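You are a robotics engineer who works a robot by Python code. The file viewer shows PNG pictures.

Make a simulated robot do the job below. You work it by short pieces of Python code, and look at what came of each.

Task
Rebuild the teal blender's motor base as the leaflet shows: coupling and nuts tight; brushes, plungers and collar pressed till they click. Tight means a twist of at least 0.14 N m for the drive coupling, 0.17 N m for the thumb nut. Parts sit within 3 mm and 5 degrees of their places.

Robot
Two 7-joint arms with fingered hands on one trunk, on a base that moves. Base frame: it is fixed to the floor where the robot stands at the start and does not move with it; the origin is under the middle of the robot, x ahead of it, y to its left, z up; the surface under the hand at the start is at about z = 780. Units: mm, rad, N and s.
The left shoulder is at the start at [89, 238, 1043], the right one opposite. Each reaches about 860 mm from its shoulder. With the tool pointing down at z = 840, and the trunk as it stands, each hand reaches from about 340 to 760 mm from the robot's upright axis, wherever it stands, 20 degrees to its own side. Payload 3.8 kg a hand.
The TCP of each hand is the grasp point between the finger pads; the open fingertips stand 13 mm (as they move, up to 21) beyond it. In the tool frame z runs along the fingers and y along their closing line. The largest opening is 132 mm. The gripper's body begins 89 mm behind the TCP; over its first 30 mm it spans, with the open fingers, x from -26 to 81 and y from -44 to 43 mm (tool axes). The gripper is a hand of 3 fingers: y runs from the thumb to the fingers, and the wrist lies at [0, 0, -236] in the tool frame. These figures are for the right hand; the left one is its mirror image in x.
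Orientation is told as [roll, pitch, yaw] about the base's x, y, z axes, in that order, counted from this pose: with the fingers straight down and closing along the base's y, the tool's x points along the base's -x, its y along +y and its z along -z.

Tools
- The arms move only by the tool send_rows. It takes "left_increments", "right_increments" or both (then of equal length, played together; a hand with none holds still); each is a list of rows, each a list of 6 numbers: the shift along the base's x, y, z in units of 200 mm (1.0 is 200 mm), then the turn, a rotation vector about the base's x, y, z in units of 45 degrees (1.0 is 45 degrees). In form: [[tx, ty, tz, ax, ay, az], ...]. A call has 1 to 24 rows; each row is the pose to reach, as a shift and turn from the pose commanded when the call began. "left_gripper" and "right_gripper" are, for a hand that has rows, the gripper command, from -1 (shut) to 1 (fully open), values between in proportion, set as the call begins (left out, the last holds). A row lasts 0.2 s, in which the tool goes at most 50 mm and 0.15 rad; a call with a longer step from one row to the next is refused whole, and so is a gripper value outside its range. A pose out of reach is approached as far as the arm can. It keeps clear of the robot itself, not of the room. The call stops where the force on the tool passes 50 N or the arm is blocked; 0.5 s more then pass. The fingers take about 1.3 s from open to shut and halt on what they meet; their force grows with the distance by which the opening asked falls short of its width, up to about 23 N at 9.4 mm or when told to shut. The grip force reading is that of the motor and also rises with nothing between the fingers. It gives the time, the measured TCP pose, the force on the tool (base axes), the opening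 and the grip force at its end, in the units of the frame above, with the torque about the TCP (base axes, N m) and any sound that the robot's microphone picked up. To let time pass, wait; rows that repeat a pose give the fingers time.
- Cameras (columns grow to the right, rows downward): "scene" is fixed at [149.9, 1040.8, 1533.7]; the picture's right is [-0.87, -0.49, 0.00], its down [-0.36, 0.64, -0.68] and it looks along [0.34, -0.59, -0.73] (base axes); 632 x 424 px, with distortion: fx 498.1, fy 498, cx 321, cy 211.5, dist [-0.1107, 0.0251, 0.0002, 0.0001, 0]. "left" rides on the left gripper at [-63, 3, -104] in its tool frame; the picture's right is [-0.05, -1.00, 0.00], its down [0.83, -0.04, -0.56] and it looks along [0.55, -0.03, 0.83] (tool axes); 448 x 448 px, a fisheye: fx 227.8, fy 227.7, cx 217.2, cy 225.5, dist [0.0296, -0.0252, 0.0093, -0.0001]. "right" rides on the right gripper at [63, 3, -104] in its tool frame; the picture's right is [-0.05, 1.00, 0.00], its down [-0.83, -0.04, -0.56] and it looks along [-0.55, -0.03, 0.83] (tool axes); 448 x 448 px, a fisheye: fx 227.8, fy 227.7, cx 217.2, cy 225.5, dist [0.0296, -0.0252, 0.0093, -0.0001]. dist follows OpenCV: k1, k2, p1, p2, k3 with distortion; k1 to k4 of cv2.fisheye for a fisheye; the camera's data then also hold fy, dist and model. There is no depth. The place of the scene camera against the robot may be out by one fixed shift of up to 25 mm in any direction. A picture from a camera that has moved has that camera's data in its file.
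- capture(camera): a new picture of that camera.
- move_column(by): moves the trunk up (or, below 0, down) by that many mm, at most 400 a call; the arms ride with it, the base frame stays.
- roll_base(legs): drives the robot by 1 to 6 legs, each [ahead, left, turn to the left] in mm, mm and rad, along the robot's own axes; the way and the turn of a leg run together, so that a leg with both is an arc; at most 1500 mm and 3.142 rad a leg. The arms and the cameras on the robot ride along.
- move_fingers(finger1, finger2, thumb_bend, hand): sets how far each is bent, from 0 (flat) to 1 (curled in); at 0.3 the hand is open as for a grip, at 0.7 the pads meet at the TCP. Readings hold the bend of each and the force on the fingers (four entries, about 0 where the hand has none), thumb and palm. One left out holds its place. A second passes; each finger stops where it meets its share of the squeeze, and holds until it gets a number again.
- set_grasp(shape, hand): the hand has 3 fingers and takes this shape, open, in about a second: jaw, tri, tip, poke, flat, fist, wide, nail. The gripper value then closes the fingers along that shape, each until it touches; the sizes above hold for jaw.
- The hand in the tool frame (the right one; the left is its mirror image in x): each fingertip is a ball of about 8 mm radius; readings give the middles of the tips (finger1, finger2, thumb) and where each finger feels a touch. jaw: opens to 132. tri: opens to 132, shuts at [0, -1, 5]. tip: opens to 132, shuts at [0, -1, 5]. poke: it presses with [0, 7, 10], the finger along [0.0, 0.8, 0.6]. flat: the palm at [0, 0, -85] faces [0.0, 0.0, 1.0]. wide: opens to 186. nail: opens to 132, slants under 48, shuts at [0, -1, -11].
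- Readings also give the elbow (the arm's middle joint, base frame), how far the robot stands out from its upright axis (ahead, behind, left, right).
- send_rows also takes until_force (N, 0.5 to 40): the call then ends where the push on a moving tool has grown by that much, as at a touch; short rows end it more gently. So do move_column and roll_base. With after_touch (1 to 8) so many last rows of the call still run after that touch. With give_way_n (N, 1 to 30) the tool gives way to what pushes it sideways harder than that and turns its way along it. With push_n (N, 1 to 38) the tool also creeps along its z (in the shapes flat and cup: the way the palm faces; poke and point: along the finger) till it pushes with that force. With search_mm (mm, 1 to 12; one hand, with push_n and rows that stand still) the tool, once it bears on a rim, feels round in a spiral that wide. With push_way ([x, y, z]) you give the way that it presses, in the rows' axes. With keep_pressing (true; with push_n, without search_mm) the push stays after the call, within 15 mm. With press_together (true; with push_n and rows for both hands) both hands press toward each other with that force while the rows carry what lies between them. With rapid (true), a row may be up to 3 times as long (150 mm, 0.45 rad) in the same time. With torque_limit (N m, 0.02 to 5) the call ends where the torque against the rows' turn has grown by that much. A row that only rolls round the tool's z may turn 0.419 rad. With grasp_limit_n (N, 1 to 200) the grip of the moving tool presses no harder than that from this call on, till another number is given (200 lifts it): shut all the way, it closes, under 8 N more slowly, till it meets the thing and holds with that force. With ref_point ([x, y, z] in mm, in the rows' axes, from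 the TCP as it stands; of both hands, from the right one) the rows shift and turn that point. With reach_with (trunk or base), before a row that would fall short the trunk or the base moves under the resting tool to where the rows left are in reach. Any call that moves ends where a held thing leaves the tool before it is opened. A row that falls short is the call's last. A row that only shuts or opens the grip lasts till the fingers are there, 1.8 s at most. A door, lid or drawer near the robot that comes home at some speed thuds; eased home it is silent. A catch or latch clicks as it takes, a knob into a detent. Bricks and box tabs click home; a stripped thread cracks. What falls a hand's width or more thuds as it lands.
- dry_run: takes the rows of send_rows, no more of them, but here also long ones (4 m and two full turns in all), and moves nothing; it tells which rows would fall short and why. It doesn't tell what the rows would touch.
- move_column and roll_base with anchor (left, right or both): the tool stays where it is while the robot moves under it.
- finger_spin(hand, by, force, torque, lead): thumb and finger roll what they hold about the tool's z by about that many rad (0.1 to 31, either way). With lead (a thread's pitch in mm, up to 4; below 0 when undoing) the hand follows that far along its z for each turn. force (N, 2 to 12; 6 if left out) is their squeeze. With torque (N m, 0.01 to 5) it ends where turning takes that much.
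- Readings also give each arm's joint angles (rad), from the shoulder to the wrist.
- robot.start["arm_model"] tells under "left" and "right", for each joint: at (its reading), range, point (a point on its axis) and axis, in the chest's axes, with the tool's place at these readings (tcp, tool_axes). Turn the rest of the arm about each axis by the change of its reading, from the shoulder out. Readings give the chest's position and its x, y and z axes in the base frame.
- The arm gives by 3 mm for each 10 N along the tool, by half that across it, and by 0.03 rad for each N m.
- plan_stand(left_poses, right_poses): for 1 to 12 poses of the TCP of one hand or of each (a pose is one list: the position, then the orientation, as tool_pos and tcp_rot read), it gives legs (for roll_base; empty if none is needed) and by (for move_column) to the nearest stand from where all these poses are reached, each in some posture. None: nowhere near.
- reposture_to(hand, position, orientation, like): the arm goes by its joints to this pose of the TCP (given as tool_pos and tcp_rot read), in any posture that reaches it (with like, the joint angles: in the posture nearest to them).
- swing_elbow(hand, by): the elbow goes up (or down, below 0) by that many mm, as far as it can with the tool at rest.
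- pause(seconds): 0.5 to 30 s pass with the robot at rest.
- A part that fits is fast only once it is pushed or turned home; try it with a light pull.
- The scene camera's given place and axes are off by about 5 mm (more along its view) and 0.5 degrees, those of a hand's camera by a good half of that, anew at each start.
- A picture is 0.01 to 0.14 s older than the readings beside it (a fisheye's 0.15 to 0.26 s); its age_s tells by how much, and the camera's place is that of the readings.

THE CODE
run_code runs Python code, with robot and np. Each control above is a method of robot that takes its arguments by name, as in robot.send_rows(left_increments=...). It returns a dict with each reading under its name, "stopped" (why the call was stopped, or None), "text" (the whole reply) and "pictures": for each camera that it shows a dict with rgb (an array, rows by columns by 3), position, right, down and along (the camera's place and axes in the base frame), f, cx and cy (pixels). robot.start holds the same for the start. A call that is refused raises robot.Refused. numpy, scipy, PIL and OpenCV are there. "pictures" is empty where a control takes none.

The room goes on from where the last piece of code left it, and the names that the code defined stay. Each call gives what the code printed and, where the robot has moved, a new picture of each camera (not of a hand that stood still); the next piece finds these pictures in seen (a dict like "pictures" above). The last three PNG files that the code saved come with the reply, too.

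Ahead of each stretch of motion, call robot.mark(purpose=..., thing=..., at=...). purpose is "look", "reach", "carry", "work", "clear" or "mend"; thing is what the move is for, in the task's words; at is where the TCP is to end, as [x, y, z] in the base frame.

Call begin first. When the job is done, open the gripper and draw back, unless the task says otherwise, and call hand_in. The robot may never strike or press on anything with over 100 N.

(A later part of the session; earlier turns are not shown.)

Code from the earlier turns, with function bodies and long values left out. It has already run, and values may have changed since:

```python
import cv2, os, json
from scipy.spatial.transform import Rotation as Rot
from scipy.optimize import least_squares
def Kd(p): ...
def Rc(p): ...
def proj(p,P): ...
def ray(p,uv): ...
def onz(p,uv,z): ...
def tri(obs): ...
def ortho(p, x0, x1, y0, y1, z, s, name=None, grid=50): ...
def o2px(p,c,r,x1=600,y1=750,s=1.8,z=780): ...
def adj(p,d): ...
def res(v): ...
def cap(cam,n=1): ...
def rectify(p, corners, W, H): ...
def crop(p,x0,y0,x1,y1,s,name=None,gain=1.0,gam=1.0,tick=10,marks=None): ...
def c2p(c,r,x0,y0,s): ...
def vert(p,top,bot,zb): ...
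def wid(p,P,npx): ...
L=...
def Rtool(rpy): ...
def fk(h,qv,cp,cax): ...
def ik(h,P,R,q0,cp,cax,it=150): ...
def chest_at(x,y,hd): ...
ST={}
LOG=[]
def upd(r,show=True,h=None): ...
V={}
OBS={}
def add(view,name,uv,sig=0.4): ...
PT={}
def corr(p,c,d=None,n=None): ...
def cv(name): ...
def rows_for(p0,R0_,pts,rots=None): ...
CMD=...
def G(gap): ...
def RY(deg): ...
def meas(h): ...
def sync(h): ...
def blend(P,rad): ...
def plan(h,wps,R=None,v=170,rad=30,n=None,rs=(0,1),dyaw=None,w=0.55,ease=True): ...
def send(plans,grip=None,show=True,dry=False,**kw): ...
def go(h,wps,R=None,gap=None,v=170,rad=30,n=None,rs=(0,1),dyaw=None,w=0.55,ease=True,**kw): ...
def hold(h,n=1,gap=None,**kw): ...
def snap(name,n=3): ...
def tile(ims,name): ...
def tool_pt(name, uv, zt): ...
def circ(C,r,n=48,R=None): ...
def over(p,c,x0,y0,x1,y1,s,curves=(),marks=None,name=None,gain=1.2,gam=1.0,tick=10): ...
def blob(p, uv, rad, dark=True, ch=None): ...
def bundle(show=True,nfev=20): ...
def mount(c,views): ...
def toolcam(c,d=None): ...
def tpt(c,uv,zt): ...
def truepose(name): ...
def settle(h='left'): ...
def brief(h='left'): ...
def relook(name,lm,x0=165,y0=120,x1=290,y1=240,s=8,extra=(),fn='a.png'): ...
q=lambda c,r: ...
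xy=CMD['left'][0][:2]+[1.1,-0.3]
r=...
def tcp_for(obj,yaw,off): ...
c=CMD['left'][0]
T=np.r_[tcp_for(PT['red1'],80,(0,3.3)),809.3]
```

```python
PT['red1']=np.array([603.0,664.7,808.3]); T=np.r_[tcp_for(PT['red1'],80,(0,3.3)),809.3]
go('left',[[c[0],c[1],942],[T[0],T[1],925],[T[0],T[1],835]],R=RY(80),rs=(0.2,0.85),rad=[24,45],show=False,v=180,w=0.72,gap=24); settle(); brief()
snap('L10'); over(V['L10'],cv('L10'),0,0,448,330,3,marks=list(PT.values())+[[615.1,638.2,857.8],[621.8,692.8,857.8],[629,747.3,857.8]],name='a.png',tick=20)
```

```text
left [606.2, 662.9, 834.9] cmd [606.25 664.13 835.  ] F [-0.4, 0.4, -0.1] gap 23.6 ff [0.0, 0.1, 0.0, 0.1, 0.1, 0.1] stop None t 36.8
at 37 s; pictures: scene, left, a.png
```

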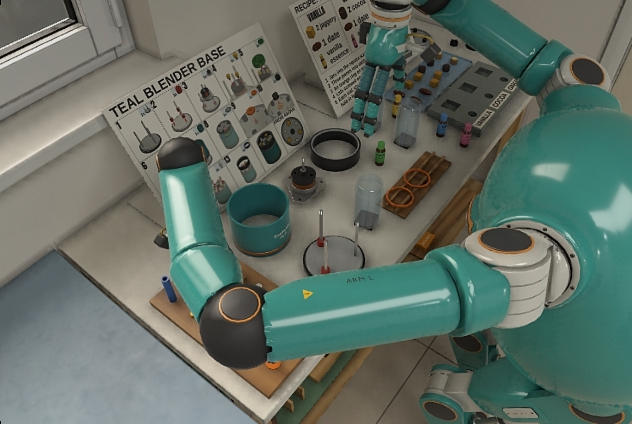

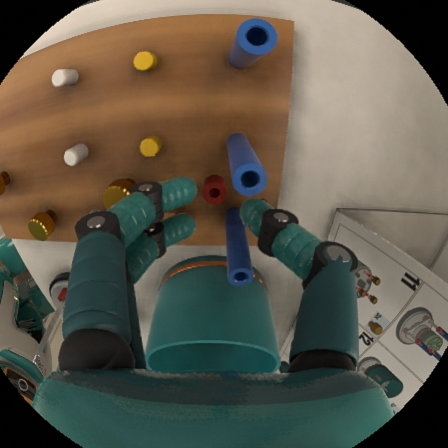

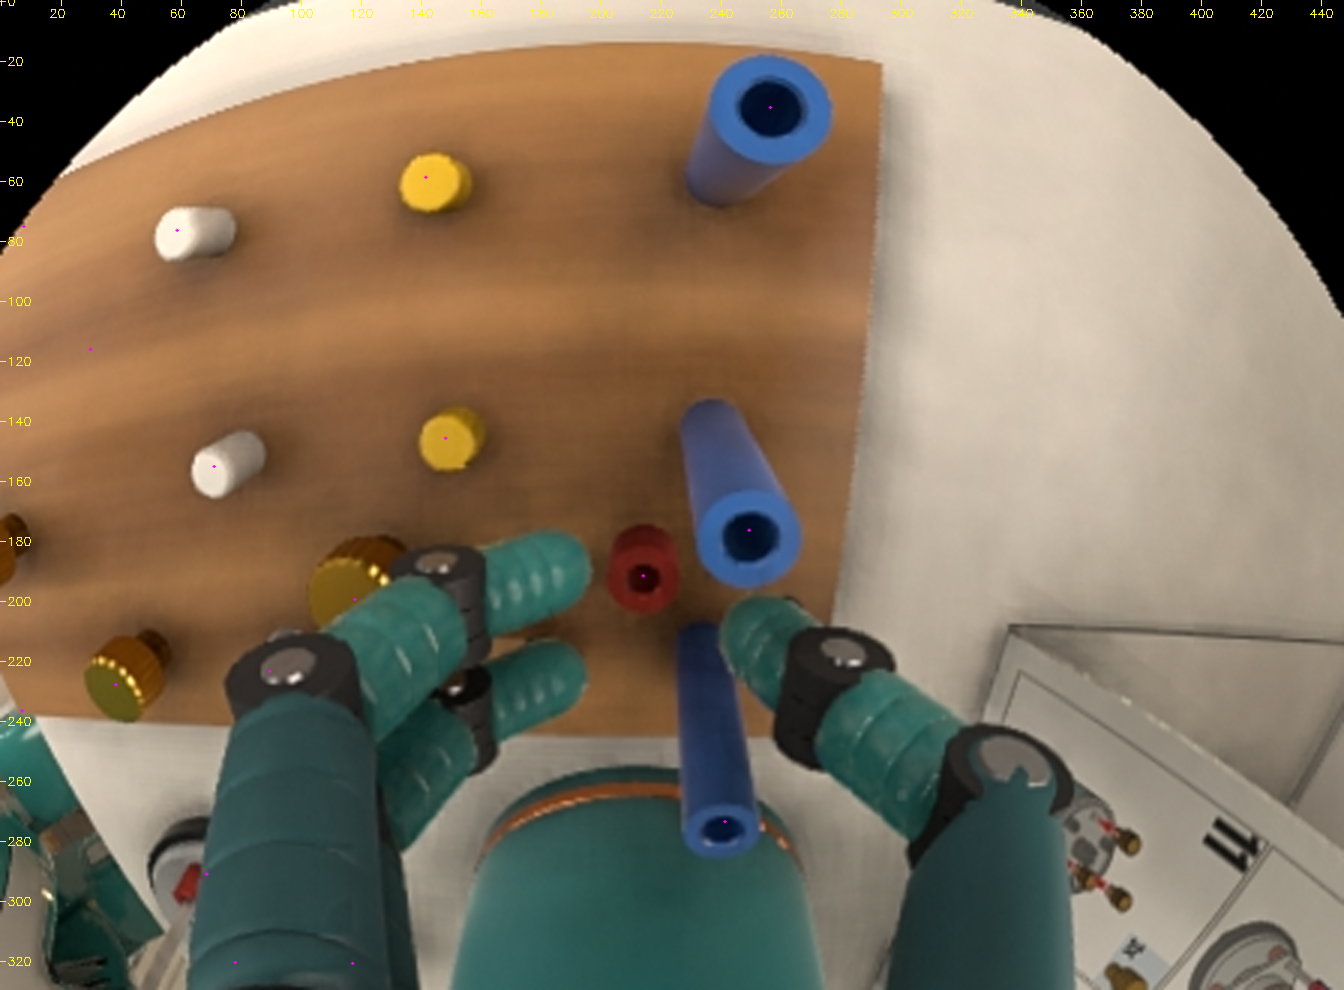

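```python
q=lambda c,r:c2p(c,r,0,0,3)
for k,uv,rad in(('blue3',(771,109),13),('blue2',(750,537),12),('blue1',(721,829),8),('red1',(643,578),8)):
    u,d=blob(V['L10'],q(*uv),rad,ch=[1,0,0] if k=='red1' else [0,0,1]); print(k,u,q(*uv),d); add('L10',k,u,0.4)
for k,uv in dict(yel2=(429,182),yel1=(447,441),wh3=(178,234),wh2=(214,472),nut2=(117,688)).items(): add('L10',k,q(*uv),0.5)
bundle(['red1','blue1','blue2','blue3','yel1','yel2','wh3','At','Bt','Ct','mh1','mh2','mh3','bh1','bh2','mshaft'])
o=tpt('L',OBS['red1']['L10'][0],835-808.3)[0]; print(o)
T=CMD['left'][0]+RY(80)@np.array([o[0]-0.2,o[1]-3.3,0]); T[2]=809.2
go('left',[T],v=70,show=False); brief()
r=hold('left',1,gap=0,grasp_limit_n=8,show=False); brief(); print(r.get('left_touch'))
snap('L11',2)
```

```text
blue3 [256.65  35.83] [256.67  36.  ] 20.106937191391076
blue2 [249.51 178.65] [249.67 178.67] 17.44431859350499
blue1 [240.29 275.94] [240. 276.] 10.591815283378976
red1 [214.15 192.51] [214.   192.33] 10.22828672159089
L [-0.46  0.17 -4.11] [-0.16 -0.09 -0.27]
R [ 0.94 -0.85 -4.08] [ 0.04  0.09 -0.  ]
S [ 0.46  0.85 20.83] [-0.19 -0.08  0.27]
rms 0.4410636638605579
At [458.4  504.24 896.94] {'L0': [0.4, 0.0], 'S0': [0.1, -0.6], 'L1': [0.1, -0.1], 'R1': [0.2, -0.0], 'L6': [-0.1, -0.1]}
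Bt [416.22 561.64 897.07] {'L0': [0.5, -0.1], 'S0': [0.3, -1.4], 'L1': [-0.1, 0.0], 'R1': [-0.1, 0.2], 'L6': [-0.6, -0.1]}
Ct [388.12 496.88 896.77] {'L0': [0.2, -0.4], 'S0': [1.2, -1.4], 'L1': [0.0, -0.3], 'R1': [-0.1, -0.4]}
blue1 [614.49 638.24 858.9 ] {'S0': [-0.0, -0.1], 'L10': [-0.0, -0.0]}
blue2 [621.78 692.71 858.59] {'S0': [0.0, -0.0], 'L10': [0.0, -0.0]}
blue3 [628.96 747.48 858.63] {'S0': [-0.1, -0.0], 'L10': [-0.0, 0.0]}
red1 [603.16 664.49 808.01] {'S0': [0.1, 0.0], 'L8': [-0.1, 0.1], 'L10': [0.1, -0.0]}
yel1 [565.91 700.5  804.9 ] {'S0': [0.2, 0.1], 'L2': [-0.1, -0.0], 'L3': [-0.0, -0.2], 'L6': [-0.1, -0.0], 'L10': [-0.1, 0.4]}
yel2 [572.92 754.82 804.74] {'S0': [0.2, 0.0], 'L2': [0.1, 0.0], 'L3': [-0.1, -0.1], 'L10': [-0.0, -0.0]}
wh3 [517.87 761.94 811.09] {'S0': [0.1, 0.0], 'L1': [0.0, -0.1], 'L2': [0.1, 0.1], 'L3': [-0.1, -0.1], 'L6': [0.1, -0.1], 'L10': [-0.1, -0.1]}
mh2 [547.68 346.84 796.67] {'R1': [-0.2, 0.0], 'S0': [0.1, -0.2], 'L6': [0.2, 0.1], 'L8': [-0.4, -0.2]}
mh3 [561.72 416.86 795.93] {'R1': [0.1, -0.2], 'S0': [-0.1, -0.0], 'L6': [-0.1, 0.1], 'L8': [0.1, -0.0]}
bh2 [558.26 371.26 831.32] {'R1': [0.0, 0.8], 'S0': [0.2, 0.2], 'L6': [-0.1, 0.1], 'L8': [0.0, -0.1]}
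mshaft [575.04 378.   876.33] {'R1': [0.0, -0.4], 'S0': [-0.1, -0.2]}
mh1 [615.31 370.39 797.23] {'L8': [-0.0, -0.1], 'S0': [0.3, -0.0]}
bh1 [592.35 383.53 832.32] {'L8': [-0.0, -0.1], 'S0': [0.2, -0.0]}
[-0.19  2.69 26.7 ]
  left [607.1, 665.1, 810.5] cmd [606.92 664.41 809.2 ] F [0.8, -0.2, -0.2] gap 23.6 ff [0.0, 0.0, 0.1, 0.1, 0.0, 0.0] stop None t 37.8
  left [607.2, 665.0, 810.7] cmd [606.92 664.41 809.2 ] F [0.1, 0.4, -0.3] gap 4.7 ff [3.7, 4.5, 0.0, 0.0, 7.8, 0.1] stop None t 39.3
[[-7.1, 6.8, 5.4], [7.7, 7.6, 5.4], [-1.8, -3.1, 3.9]]
at 39 s; pictures: scene, left
```

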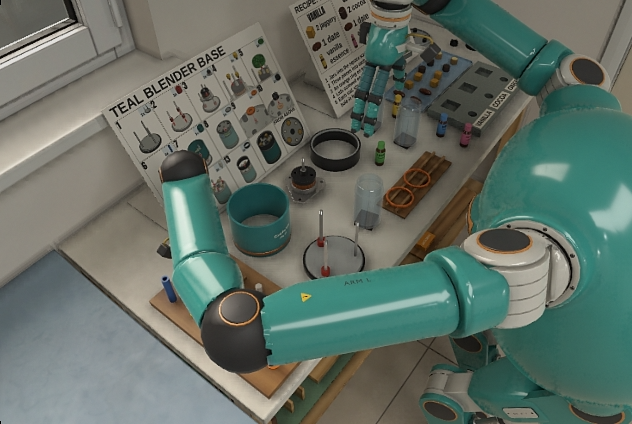

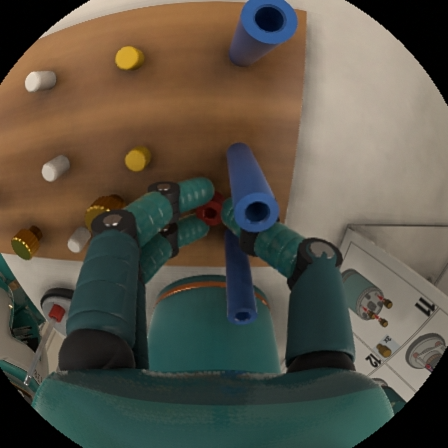

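```python
c=CMD['left'][0]; T=np.r_[tcp_for(PT['Ct'],50,(0.4,4.1)),928]
robot.mark(purpose='carry',thing='red spacer',at=[T[0],T[1],824])
pl=plan('left',[[c[0],c[1],940],T],R=RY(50),rs=(0.3,1),rad=55,v=180)
pr=plan('right',[[540,165,1050]],v=170)
print(len(pl[0]),len(pr[0]))
send({'left':pl,'right':pr},show=False); settle(); brief(); brief('right')
snap('L12'); snap('R3',4)
relook('L12',['At','Ab','Bt','Bb','Ct','Cb'],150,90,300,240,7)
crop(V['R3'],120,120,400,380,4,'b.png',gain=1.3)
print(blob(V['L11'],(210,212),9,ch=[1,0,0]),blob(V['L12'],(210,212),9,ch=[1,0,0]))
```

```text
14 10
  left [392.1, 492.5, 928.2] cmd [391.52 494.55 928.  ] F [0.5, 0.3, -0.8] gap 4.9 ff [4.0, 4.5, 0.0, 0.1, 7.7, 0.0] stop None t 43.1
  right [538.7, 165.4, 1049.4] cmd [ 540.  165. 1050.] F [0.1, -0.1, -0.1] gap 132.0 ff [0.0, 0.0, 0.1, 0.0, 0.0, 0.0] stop None t 43.1
(array([210.18, 212.73]), np.float64(11.533350105658501)) (array([210.58, 212.94]), np.float64(12.397915440171358))
at 43 s; pictures: scene, right, left, a.png, b.png
```

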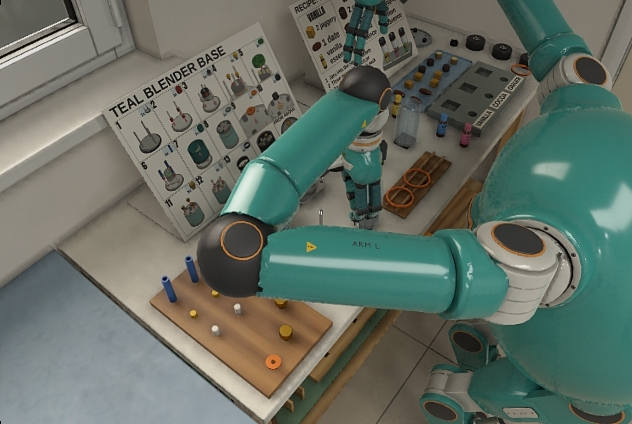

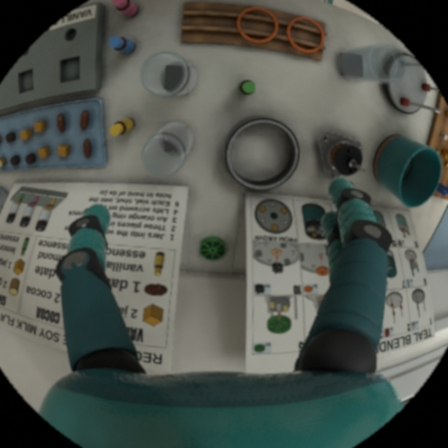

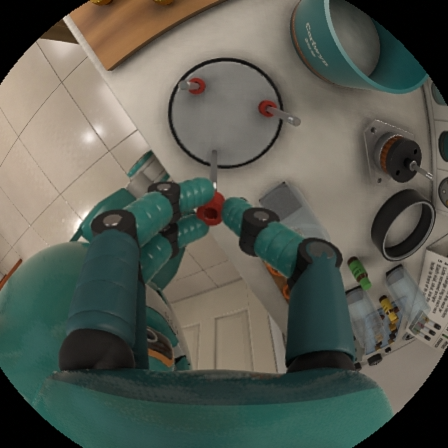

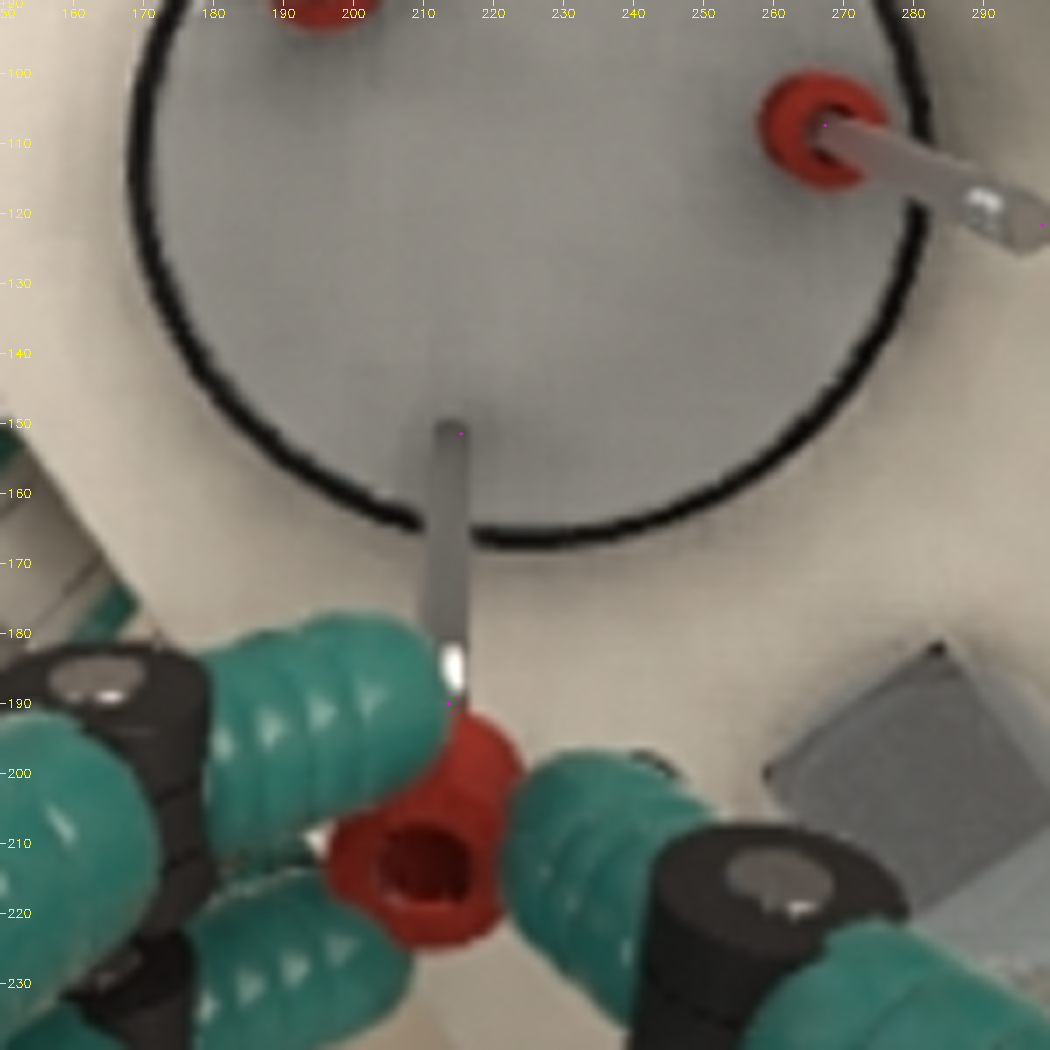

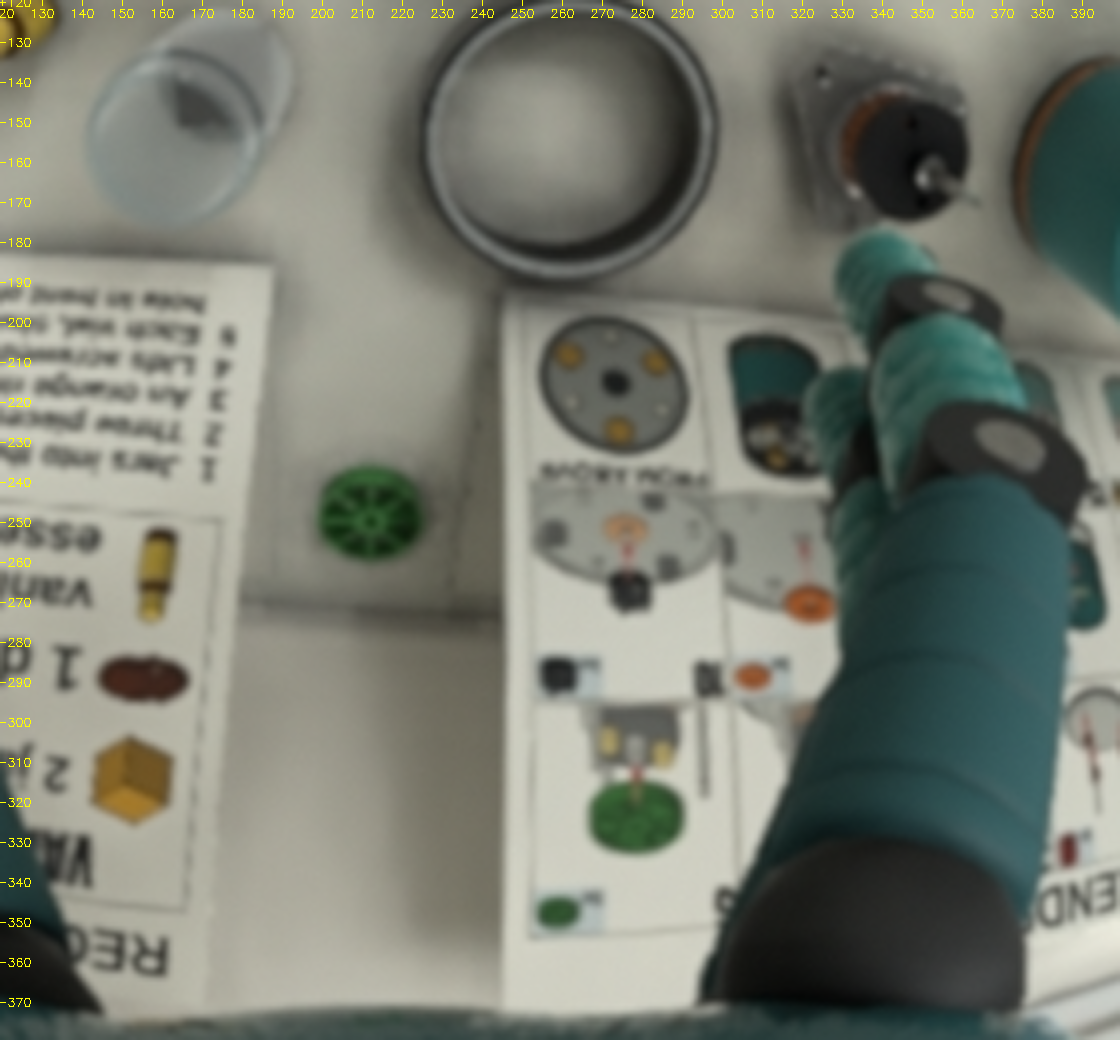

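```python
top=tpt('L',(210.4,212.9),2.3)[0]; bot=tpt('L',(212.0,201.8),16.4)[0]; rt=tpt('L',(212.8,189.8),31.3)[0]; rf=tpt('L',(213.8,151.9),128)[0]
print(top,bot,rt,rf)
add('L12','Cb',(213.8,151.9),0.5)
d=np.array([(rt[0]+rf[0])/2,rt[1]+0.1,0])-np.r_[(0.7*bot+0.3*top)[:2],0]; print(d)
xy=(CMD['left'][0]+RY(50)@d)[:2]
r=go('left',[[*xy,921],[*xy,899]],n=7,ease=False,rad=3,until_force=3,show=False); brief()
if not r['stopped']:
    r=go('left',[[*xy,825]],v=110,show=False); brief()
    if not r['stopped']:
        robot.mark(purpose='clear',thing='red spacer',at=[*xy,930])
        hold('left',1,gap=22,show=False); brief()
        snap('L13',2)
```

```text
[0.91 4.35 2.3 ] [ 1.29  3.77 16.4 ] [ 0.04  3.66 31.3 ] [  0.51   4.71 128.  ]
[-0.9  -0.19  0.  ]
  left [392.5, 494.9, 910.0] cmd [392.5 494.9 910. ] F [-1.4, -0.3, -0.6] gap 5.1 ff [3.7, 5.1, 0.0, 0.0, 7.4, 0.0] stop stopped in row 6 (left hand): the force on the tool changed by as much as was asked; the commanded pose now lies on the row's line, as far along as the tool got t 44.9
at 45 s; pictures: scene, left
```

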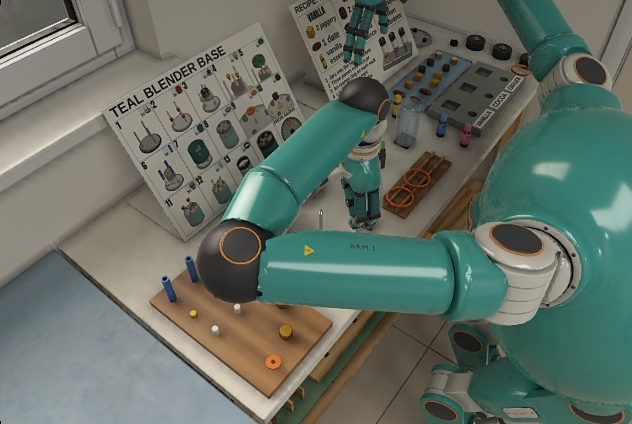

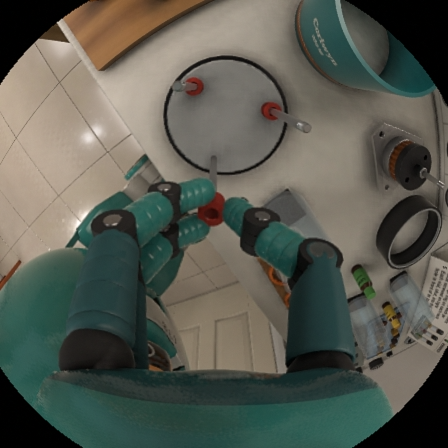

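```python
def send(plans,grip=None,show=True,dry=False,**kw):
    n=max(len(p[0]) for p in plans.values()); k0=0
    plans={h:(np.r_[p[0],np.repeat(p[0][-1:],n-len(p[0]),0)],np.r_[p[1],np.repeat(p[1][-1:],n-len(p[1]),0)]) for h,p in plans.items()}
    base={h:CMD[h][1].copy() for h in plans}
    if dry:
        i=np.unique(np.linspace(0,n-1,min(n,24)).round().astype(int))
        a={h+'_increments':np.c_[(P[i]-CMD[h][0])/200,RV[i]/(np.pi/4)].tolist() for h,(P,RV) in plans.items()}
        print(robot.dry_run(**a)['text']); return
    while k0<n:
        k1=min(n,k0+24); a={}
        for h,(P,RV) in plans.items():
            Rs=[Rot.from_rotvec(x).as_matrix()@base[h] for x in RV[k0:k1]]
            if k0==0: rv=RV[k0:k1]
            else: rv=np.array([Rot.from_matrix(x@CMD[h][1].T).as_rotvec() for x in Rs])
            a[h+'_increments']=np.c_[(P[k0:k1]-CMD[h][0])/200,rv/(np.pi/4)].tolist()
            if grip and h in grip and k0==0: a[h+'_gripper']=grip[h]
        r=robot.send_rows(**a,**kw); upd(r,False); LOG.append({k:v for k,v in r.items() if k!='pictures'})
        for h,(P,RV) in plans.items():
            old=CMD[h][0].copy()
            CMD[h]=[P[k1-1].copy(),Rot.from_rotvec(RV[k1-1]).as_matrix()@base[h]]
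            m=meas(h)[0]
            if r['stopped']:
                line=np.r_[old[None],P[k0:k1]]; t=np.linspace(0,len(line)-1,2000)
                D=np.stack([np.interp(t,np.arange(len(line)),line[:,k]) for k in range(3)],1)
                CMD[h][0]=D[np.argmin(np.linalg.norm(D-m,axis=1))]
                if np.linalg.norm(CMD[h][0]-m)>4: CMD[h][0]=m
                if np.abs(RV).max()>1e-4: CMD[h][1]=meas(h)[1]
            if 'search_mm' in kw or 'give_way_n' in kw: CMD[h][0]=m
            elif 'push_n' in kw: CMD[h][0][2]=m[2]
        k0=k1
        if r['stopped']: break
    if show: upd(r,True,list(plans)[0] if len(plans)==1 else None)
    return r
CMD['left'][0]=np.r_[xy,910.0]; print(xy)
xy=xy+[-0.5,0]
r=go('left',[[*xy,895]],n=4,ease=False,until_force=4,show=False); brief()
if not r['stopped']:
    r=go('left',[[*xy,825]],v=110,show=False); brief()
    if not r['stopped']:
        robot.mark(purpose='clear',thing='red spacer',at=[*xy,930])
        hold('left',1,gap=22,show=False); brief()
        snap('L13',2)
```

```text
[392.24 495.12]
  left [392.6, 494.0, 895.0] cmd [391.74 495.12 895.  ] F [-0.2, -0.6, 0.1] gap 5.1 ff [3.9, 4.8, 0.1, 0.0, 7.6, 0.0] stop None t 46.1
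  left [391.2, 494.7, 825.0] cmd [391.74 495.12 825.  ] F [0.0, -0.9, 0.4] gap 5.1 ff [4.0, 4.7, 0.1, 0.1, 7.4, 0.0] stop None t 47.5
  left [391.3, 494.8, 825.4] cmd [391.74 495.12 825.  ] F [0.0, 0.4, -0.3] gap 20.8 ff [0.0, 0.1, 0.0, 0.1, 0.1, 0.0] stop None t 48.7
at 49 s; pictures: scene, left
```

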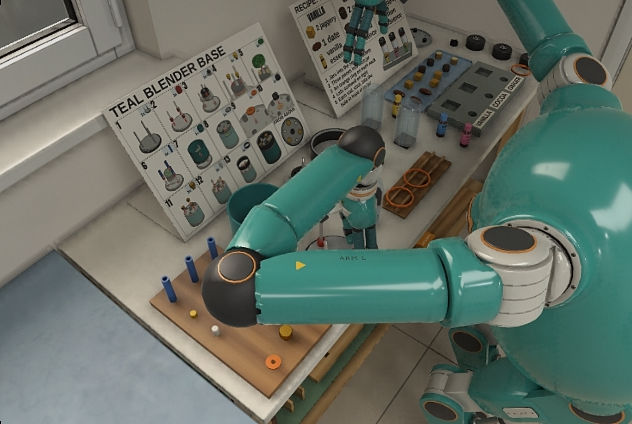

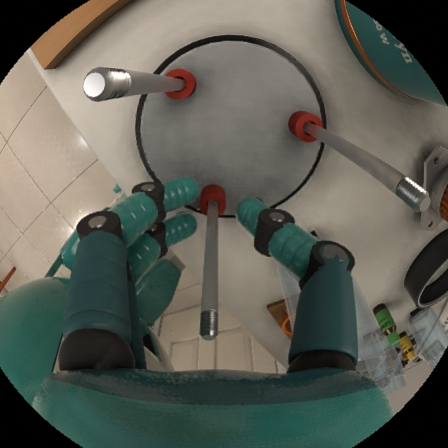

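```python
MC=np.mean([PT['mh1'],PT['mh2'],PT['mh3']],0); print(MC,[np.degrees(np.arctan2(*(PT[k]-MC)[1::-1])) for k in('mh1','mh2','mh3')],[np.linalg.norm((PT[k]-MC)[:2]) for k in('mh1','mh2','mh3')])
c=CMD['left'][0]; T=np.r_[tcp_for(MC,58,(0,2.0)),870]
robot.mark(purpose='reach',thing='motor',at=[T[0],T[1],827])
go('left',[[c[0],c[1],945],[T[0],T[1],935],T],R=RY(58),rs=(0.3,0.8),rad=[24,30],show=False,v=180,gap=68); settle(); brief()
snap('L14'); over(V['L14'],cv('L14'),130,100,310,260,6,marks=list(PT.values()),name='a.png',gain=1.4)
```

```text
[574.9  378.03 796.61] [np.float64(-10.706184507260234), np.float64(-131.1154135697583), np.float64(108.75221392991301)] [np.float64(41.12362884491153), np.float64(41.40155680611625), np.float64(41.00780995980445)]
  left [577.4, 376.6, 871.0] cmd [576.6  376.97 870.  ] F [0.2, -0.5, 0.1] gap 68.0 ff [0.0, 0.0, 0.0, 0.0, 0.1, 0.0] stop None t 52.5
at 52 s; pictures: scene, left, a.png
```

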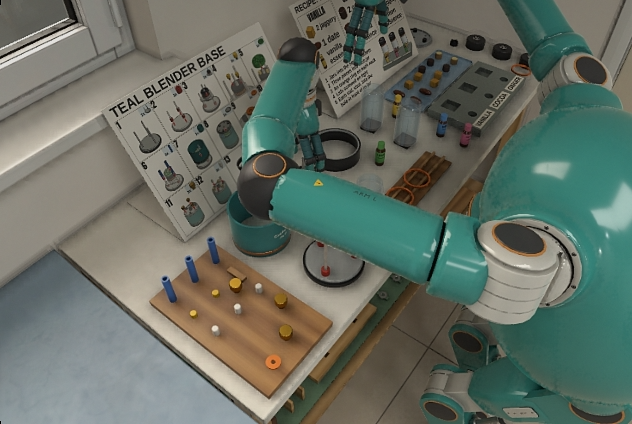

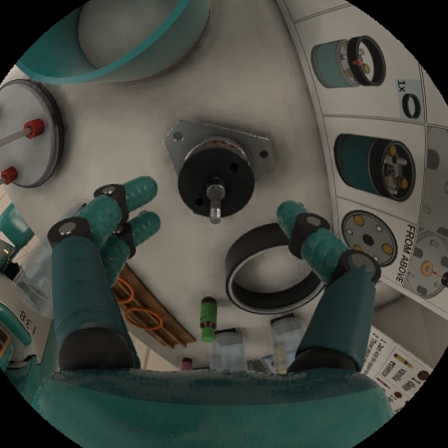

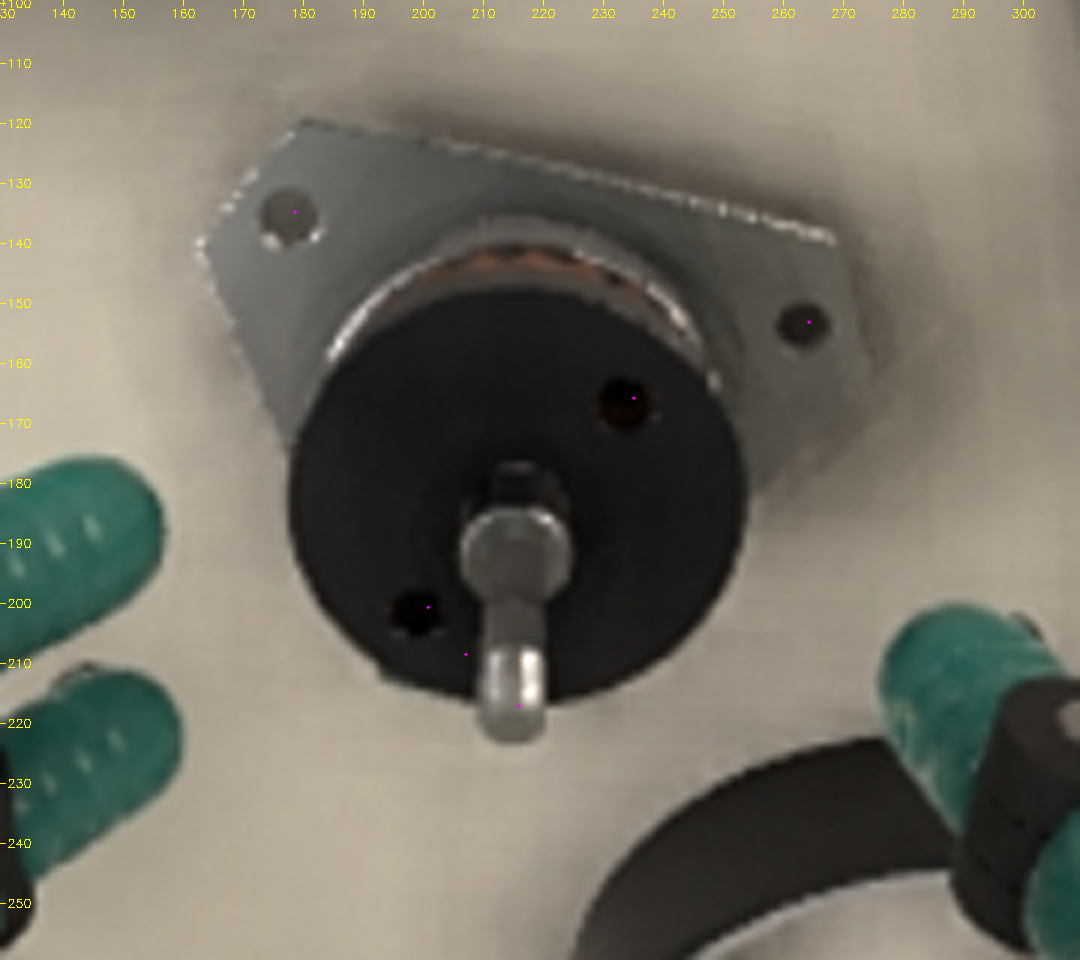

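```python
q=lambda c,r:c2p(c,r,130,100,6)
for k,uv in dict(mh3=(288,216),mh1=(803,326),bh1=(624,403),bh2=(416,612),mshaft=(511,712)).items(): add('L14',k,q(*uv),0.4)
add('R3','mh2',c2p(823,74,120,120,4),0.5); add('R3','bh2',c2p(914,122,120,120,4),0.6)
bundle(['mh1','mh2','mh3','bh1','bh2','mshaft'])
P,R=truepose('L14'); MC=np.mean([PT['mh1'],PT['mh2'],PT['mh3']],0); o=(MC-P)@R; print(P,o,(PT['mshaft']-P)@R,((PT['bh1']+PT['bh2'])/2-P)@R)
T=CMD['left'][0]+RY(58)@np.array([o[0],o[1]-2.0,0]); T[2]=826
go('left',[T],v=80,show=False); brief()
r=hold('left',1,gap=0,grasp_limit_n=20,show=False); brief(); print(r.get('left_touch'),r['left_fingertips'])
settle(); snap('L15'); over(V['L15'],cv('L15'),120,110,320,300,5,marks=list(PT.values()),name='a.png',gain=1.5)
```

```text
L [-0.38  0.22 -4.07] [-0.17 -0.09 -0.23]
R [ 0.81 -1.2  -4.23] [ 0.06  0.09 -0.02]
S [ 0.13  1.31 20.8 ] [-0.21 -0.1   0.23]
rms 0.43465676488941973
mh2 [547.34 346.51 796.65] {'R1': [-0.4, 0.0], 'S0': [0.1, -0.2], 'L6': [0.1, 0.0], 'L8': [-0.3, -0.3], 'R3': [0.1, -0.2]}
mh3 [561.15 416.91 796.5 ] {'R1': [0.2, -0.1], 'S0': [-0.1, -0.1], 'L6': [-0.1, 0.1], 'L8': [0.1, 0.0], 'L14': [0.0, 0.0]}
bh2 [557.41 372.   832.64] {'R1': [0.4, 0.9], 'S0': [0.1, 0.1], 'L6': [0.0, 0.2], 'L8': [-0.1, 0.1], 'L14': [0.0, -0.0], 'R3': [-0.3, 0.1]}
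mshaft [574.54 377.98 876.64] {'R1': [-0.0, -0.4], 'S0': [-0.1, -0.2], 'L14': [-0.0, 0.0]}
mh1 [614.65 370.37 797.72] {'L8': [-0.0, -0.1], 'S0': [0.3, -0.0], 'L14': [0.0, -0.0]}
bh1 [591.55 383.82 833.22] {'L8': [-0.0, -0.1], 'S0': [0.2, -0.1], 'L14': [0.0, -0.0]}
[575.64 376.34 870.65] [-0.98  1.98 73.69] [-0.79  1.8  -6.  ] [-0.87  1.85 37.71]
  left [578.2, 377.8, 827.6] cmd [577.14 377.79 826.  ] F [0.3, 0.3, -0.3] gap 68.0 ff [0.0, 0.0, 0.0, 0.0, 0.0, 0.1] stop None t 53.7
  left [577.5, 376.9, 826.5] cmd [577.14 377.79 826.  ] F [-1.5, -0.2, -0.2] gap 46.8 ff [8.7, 9.7, 0.0, 0.1, 18.0, 0.2] stop None t 55.2
[[-8.6, 25.9, 4.6], [9.4, 27.2, 3.5], [1.0, -25.6, 3.6]] [[-12.1, 31.2, 5.0], [11.3, 31.9, 5.1], [-0.6, -30.8, 4.1]]
at 56 s; pictures: scene, left, a.png
```

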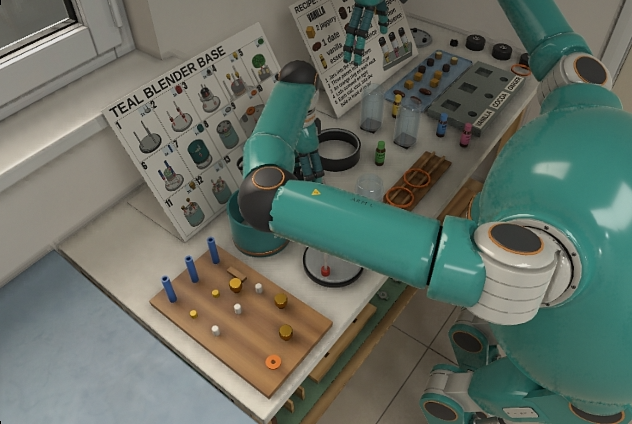

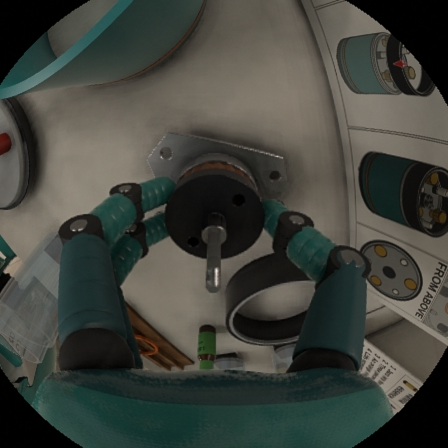

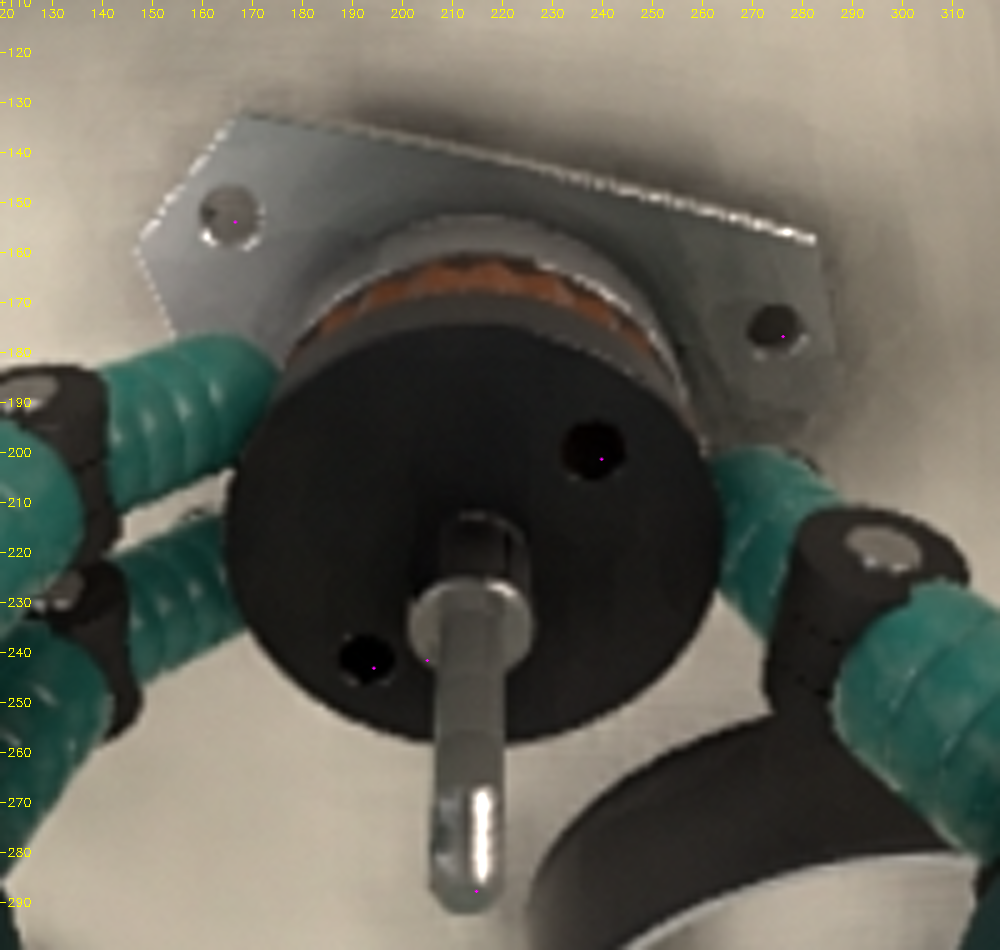

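```python
BC=np.mean([PT[k] for k in('At','Bt','Ct','Ab','Bb','Cb')],0)
angs=[np.degrees(np.arctan2(*((PT[k+'t']+PT[k+'b'])/2-BC)[1::-1])) for k in'ABC']; print(BC,angs)
yaw=58+(np.mean([angs[0],angs[1]-120,angs[2]+120])+11.0); print(yaw)
c=CMD['left'][0]; T=np.r_[tcp_for(BC,yaw,(-0.3,2.0)),948]
robot.mark(purpose='carry',thing='motor',at=[T[0],T[1],849])
go('left',[[c[0],c[1],962],[T[0],T[1],960],T],R=RY(yaw),rs=(0.3,0.9),rad=[50,15],show=False,v=140); settle(); brief(); print(ST['left_mean force'],ST['left_moment'])
snap('L16'); over(V['L16'],cv('L16'),120,80,320,300,5,marks=[PT[k] for k in('At','Bt','Ct','Ab','Bb','Cb')],name='a.png',gain=1.5)
snap('R4'); crop(V['R4'],340,40,448,150,8,'b.png',gain=1.4)
```

```text
[420.61 520.84 848.81] [np.float64(-23.931739213304734), np.float64(96.48402369450555), np.float64(-143.7773880412454)]
45.258298813318476
  left [423.1, 517.0, 949.6] cmd [421.82 519.22 948.  ] F [0.0, 0.9, -5.8] gap 45.9 ff [9.1, 10.0, 0.0, 0.0, 18.1, 0.1] stop None t 59.8
[0.13, -0.32, -5.21] [-0.02, 0.0, -0.02]
at 60 s; pictures: scene, left, a.png, b.png
```

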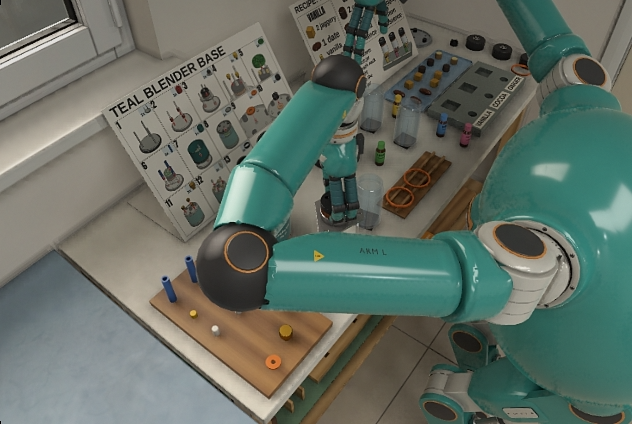

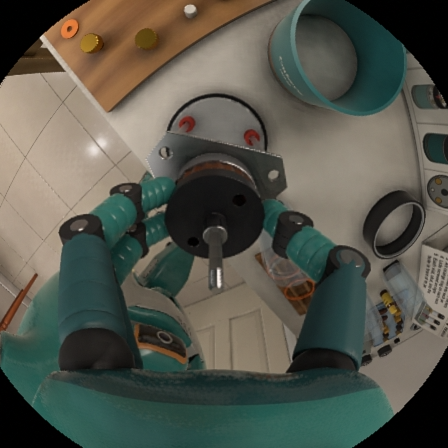

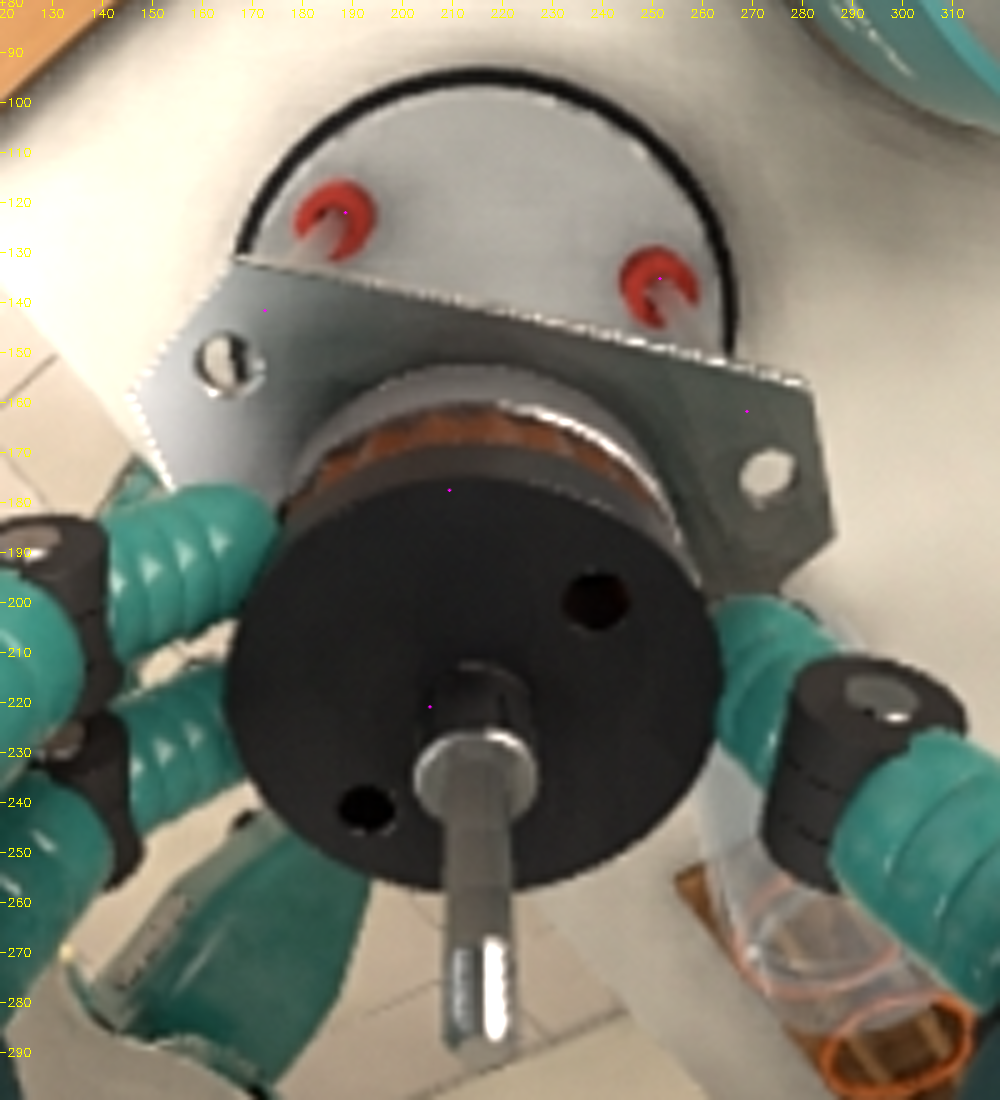

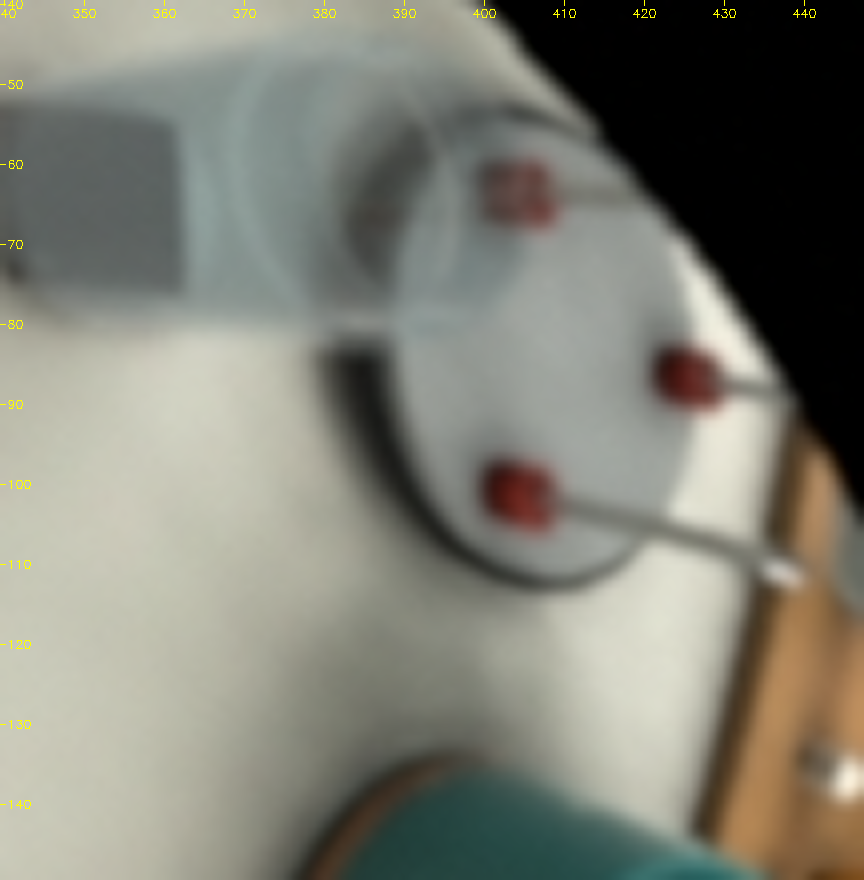

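```python
def edges(p,c,C,r,angs,sign,half=3.0,ch=(1/3,1/3,1/3),minc=15,R=None):
    # subpixel edge points of a horizontal circle; sign=-1: darker outward
    g=(p['flt'] if 'flt' in p else p['rgb'].astype(np.float32))@np.array(ch,np.float32); out=[]
    for a in np.radians(angs):
        d=np.array([np.cos(a),np.sin(a),0]); 
        if R is not None: d=R@d
        u0=proj(c,C+r*d)[0]; u1=proj(c,C+(r+1)*d)[0]; n=(u1-u0)/np.linalg.norm(u1-u0)
        t=np.arange(-half,half+.01,0.1); P=(u0+t[:,None]*n).astype(np.float32)
        if P.min()<1 or P.max()>max(g.shape)-2: continue
        w=cv2.remap(g.astype(np.float32),P[None,:,0],P[None,:,1],cv2.INTER_CUBIC)[0]
        dw=sign*np.gradient(cv2.GaussianBlur(w[None],(0,0),3)[0])*10; k=np.argmax(dw)
        if dw[k]>minc and 3<k<len(t)-4: out.append(P[k])
    return np.array(out)
def fitcirc(sets,x0,fix=None):
    # sets: (camera, pixel points); x=[cx,cy,z,r]
    fix=fix or {}; free=[i for i in range(4) if i not in fix]
    def full(x):
        y=np.array(x0,float); y[free]=x
        for i in fix: y[i]=fix[i]
        return y
    def res(x):
        y=full(x); return np.concatenate([np.linalg.norm(onz(c,uv,y[2])[:,:2]-y[:2],axis=1)-y[3] for c,uv in sets])
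    s=least_squares(res,np.array(x0,float)[free],loss='soft_l1',f_scale=0.3); return full(s.x),np.sqrt(np.mean(s.fun**2))
sets=[]
for v,an in(('L6',np.arange(0,360,6)),('L12',np.arange(0,360,6)),('L1',np.arange(0,360,6)),('L0',np.arange(0,360,6)),('S0',np.arange(0,360,6)),('R1',np.arange(0,360,6))):
    e=edges(V[v],cv(v),np.r_[BC[:2],800.5],54.3,an,-1,half=2.2,minc=12); sets.append((cv(v),e)); print(v,len(e),fitcirc([sets[-1]],[*BC[:2],800.5,54],{2:800.5}))
print(fitcirc(sets,[*BC[:2],800.5,54]))
crop(V['L16'],50,0,210,125,6,'a.png',marks=proj(cv('L16'),list(PT.values())))
```

```text
L6 56 (array([421.53, 521.42, 800.5 ,  54.79]), np.float64(0.2447026911283972))
L12 56 (array([420.79, 521.43, 800.5 ,  54.54]), np.float64(0.33430056831708893))
L1 58 (array([420.5 , 522.89, 800.5 ,  54.96]), np.float64(0.2841205969262064))
L0 59 (array([420.04, 519.69, 800.5 ,  55.17]), np.float64(0.8065045592853316))
S0 58 (array([419.21, 523.34, 800.5 ,  55.32]), np.float64(0.4046659855089683))
R1 56 (array([419.79, 519.98, 800.5 ,  54.48]), np.float64(0.6630816579051225))
(array([420.6 , 521.13, 797.31,  55.47]), np.float64(0.58706250904975))
at 60 s; pictures: a.png
```

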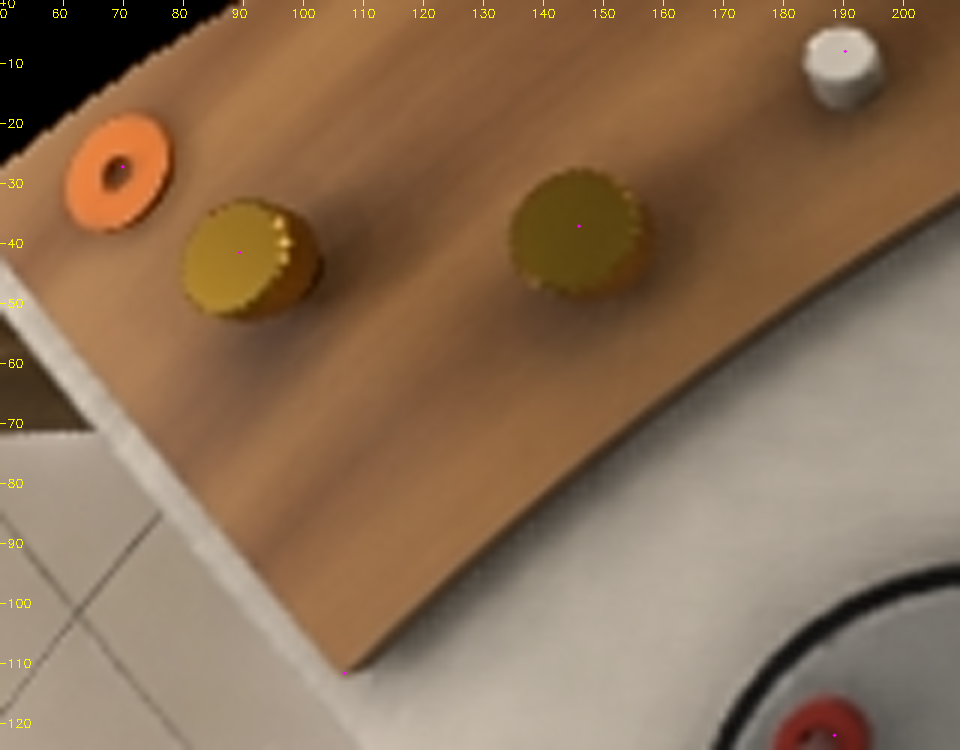

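```python
q=lambda c,r:c2p(c,r,50,0,6)
for k,uv in dict(wash=(118,173),nut3=(236,257),nut2=(574,231),wh1=(841,54),tc2=(342,673)).items(): add('L16',k,q(*uv),0.4)
tile([crop(V['L13'],75,55,205,110,5,marks=proj(cv('L13'),list(PT.values()))),crop(V['L13'],380,165,440,220,5,marks=proj(cv('L13'),list(PT.values()))),crop(V['L13'],185,295,235,350,5,marks=proj(cv('L13'),list(PT.values())))],'a.png')
tile([crop(V['L12'],90,0,215,105,7,marks=proj(cv('L12'),list(PT.values()))),crop(V['L12'],255,90,315,135,7,marks=proj(cv('L12'),list(PT.values())))],'b.png')
```

```text
at 60 s; pictures: a.png, b.png
```

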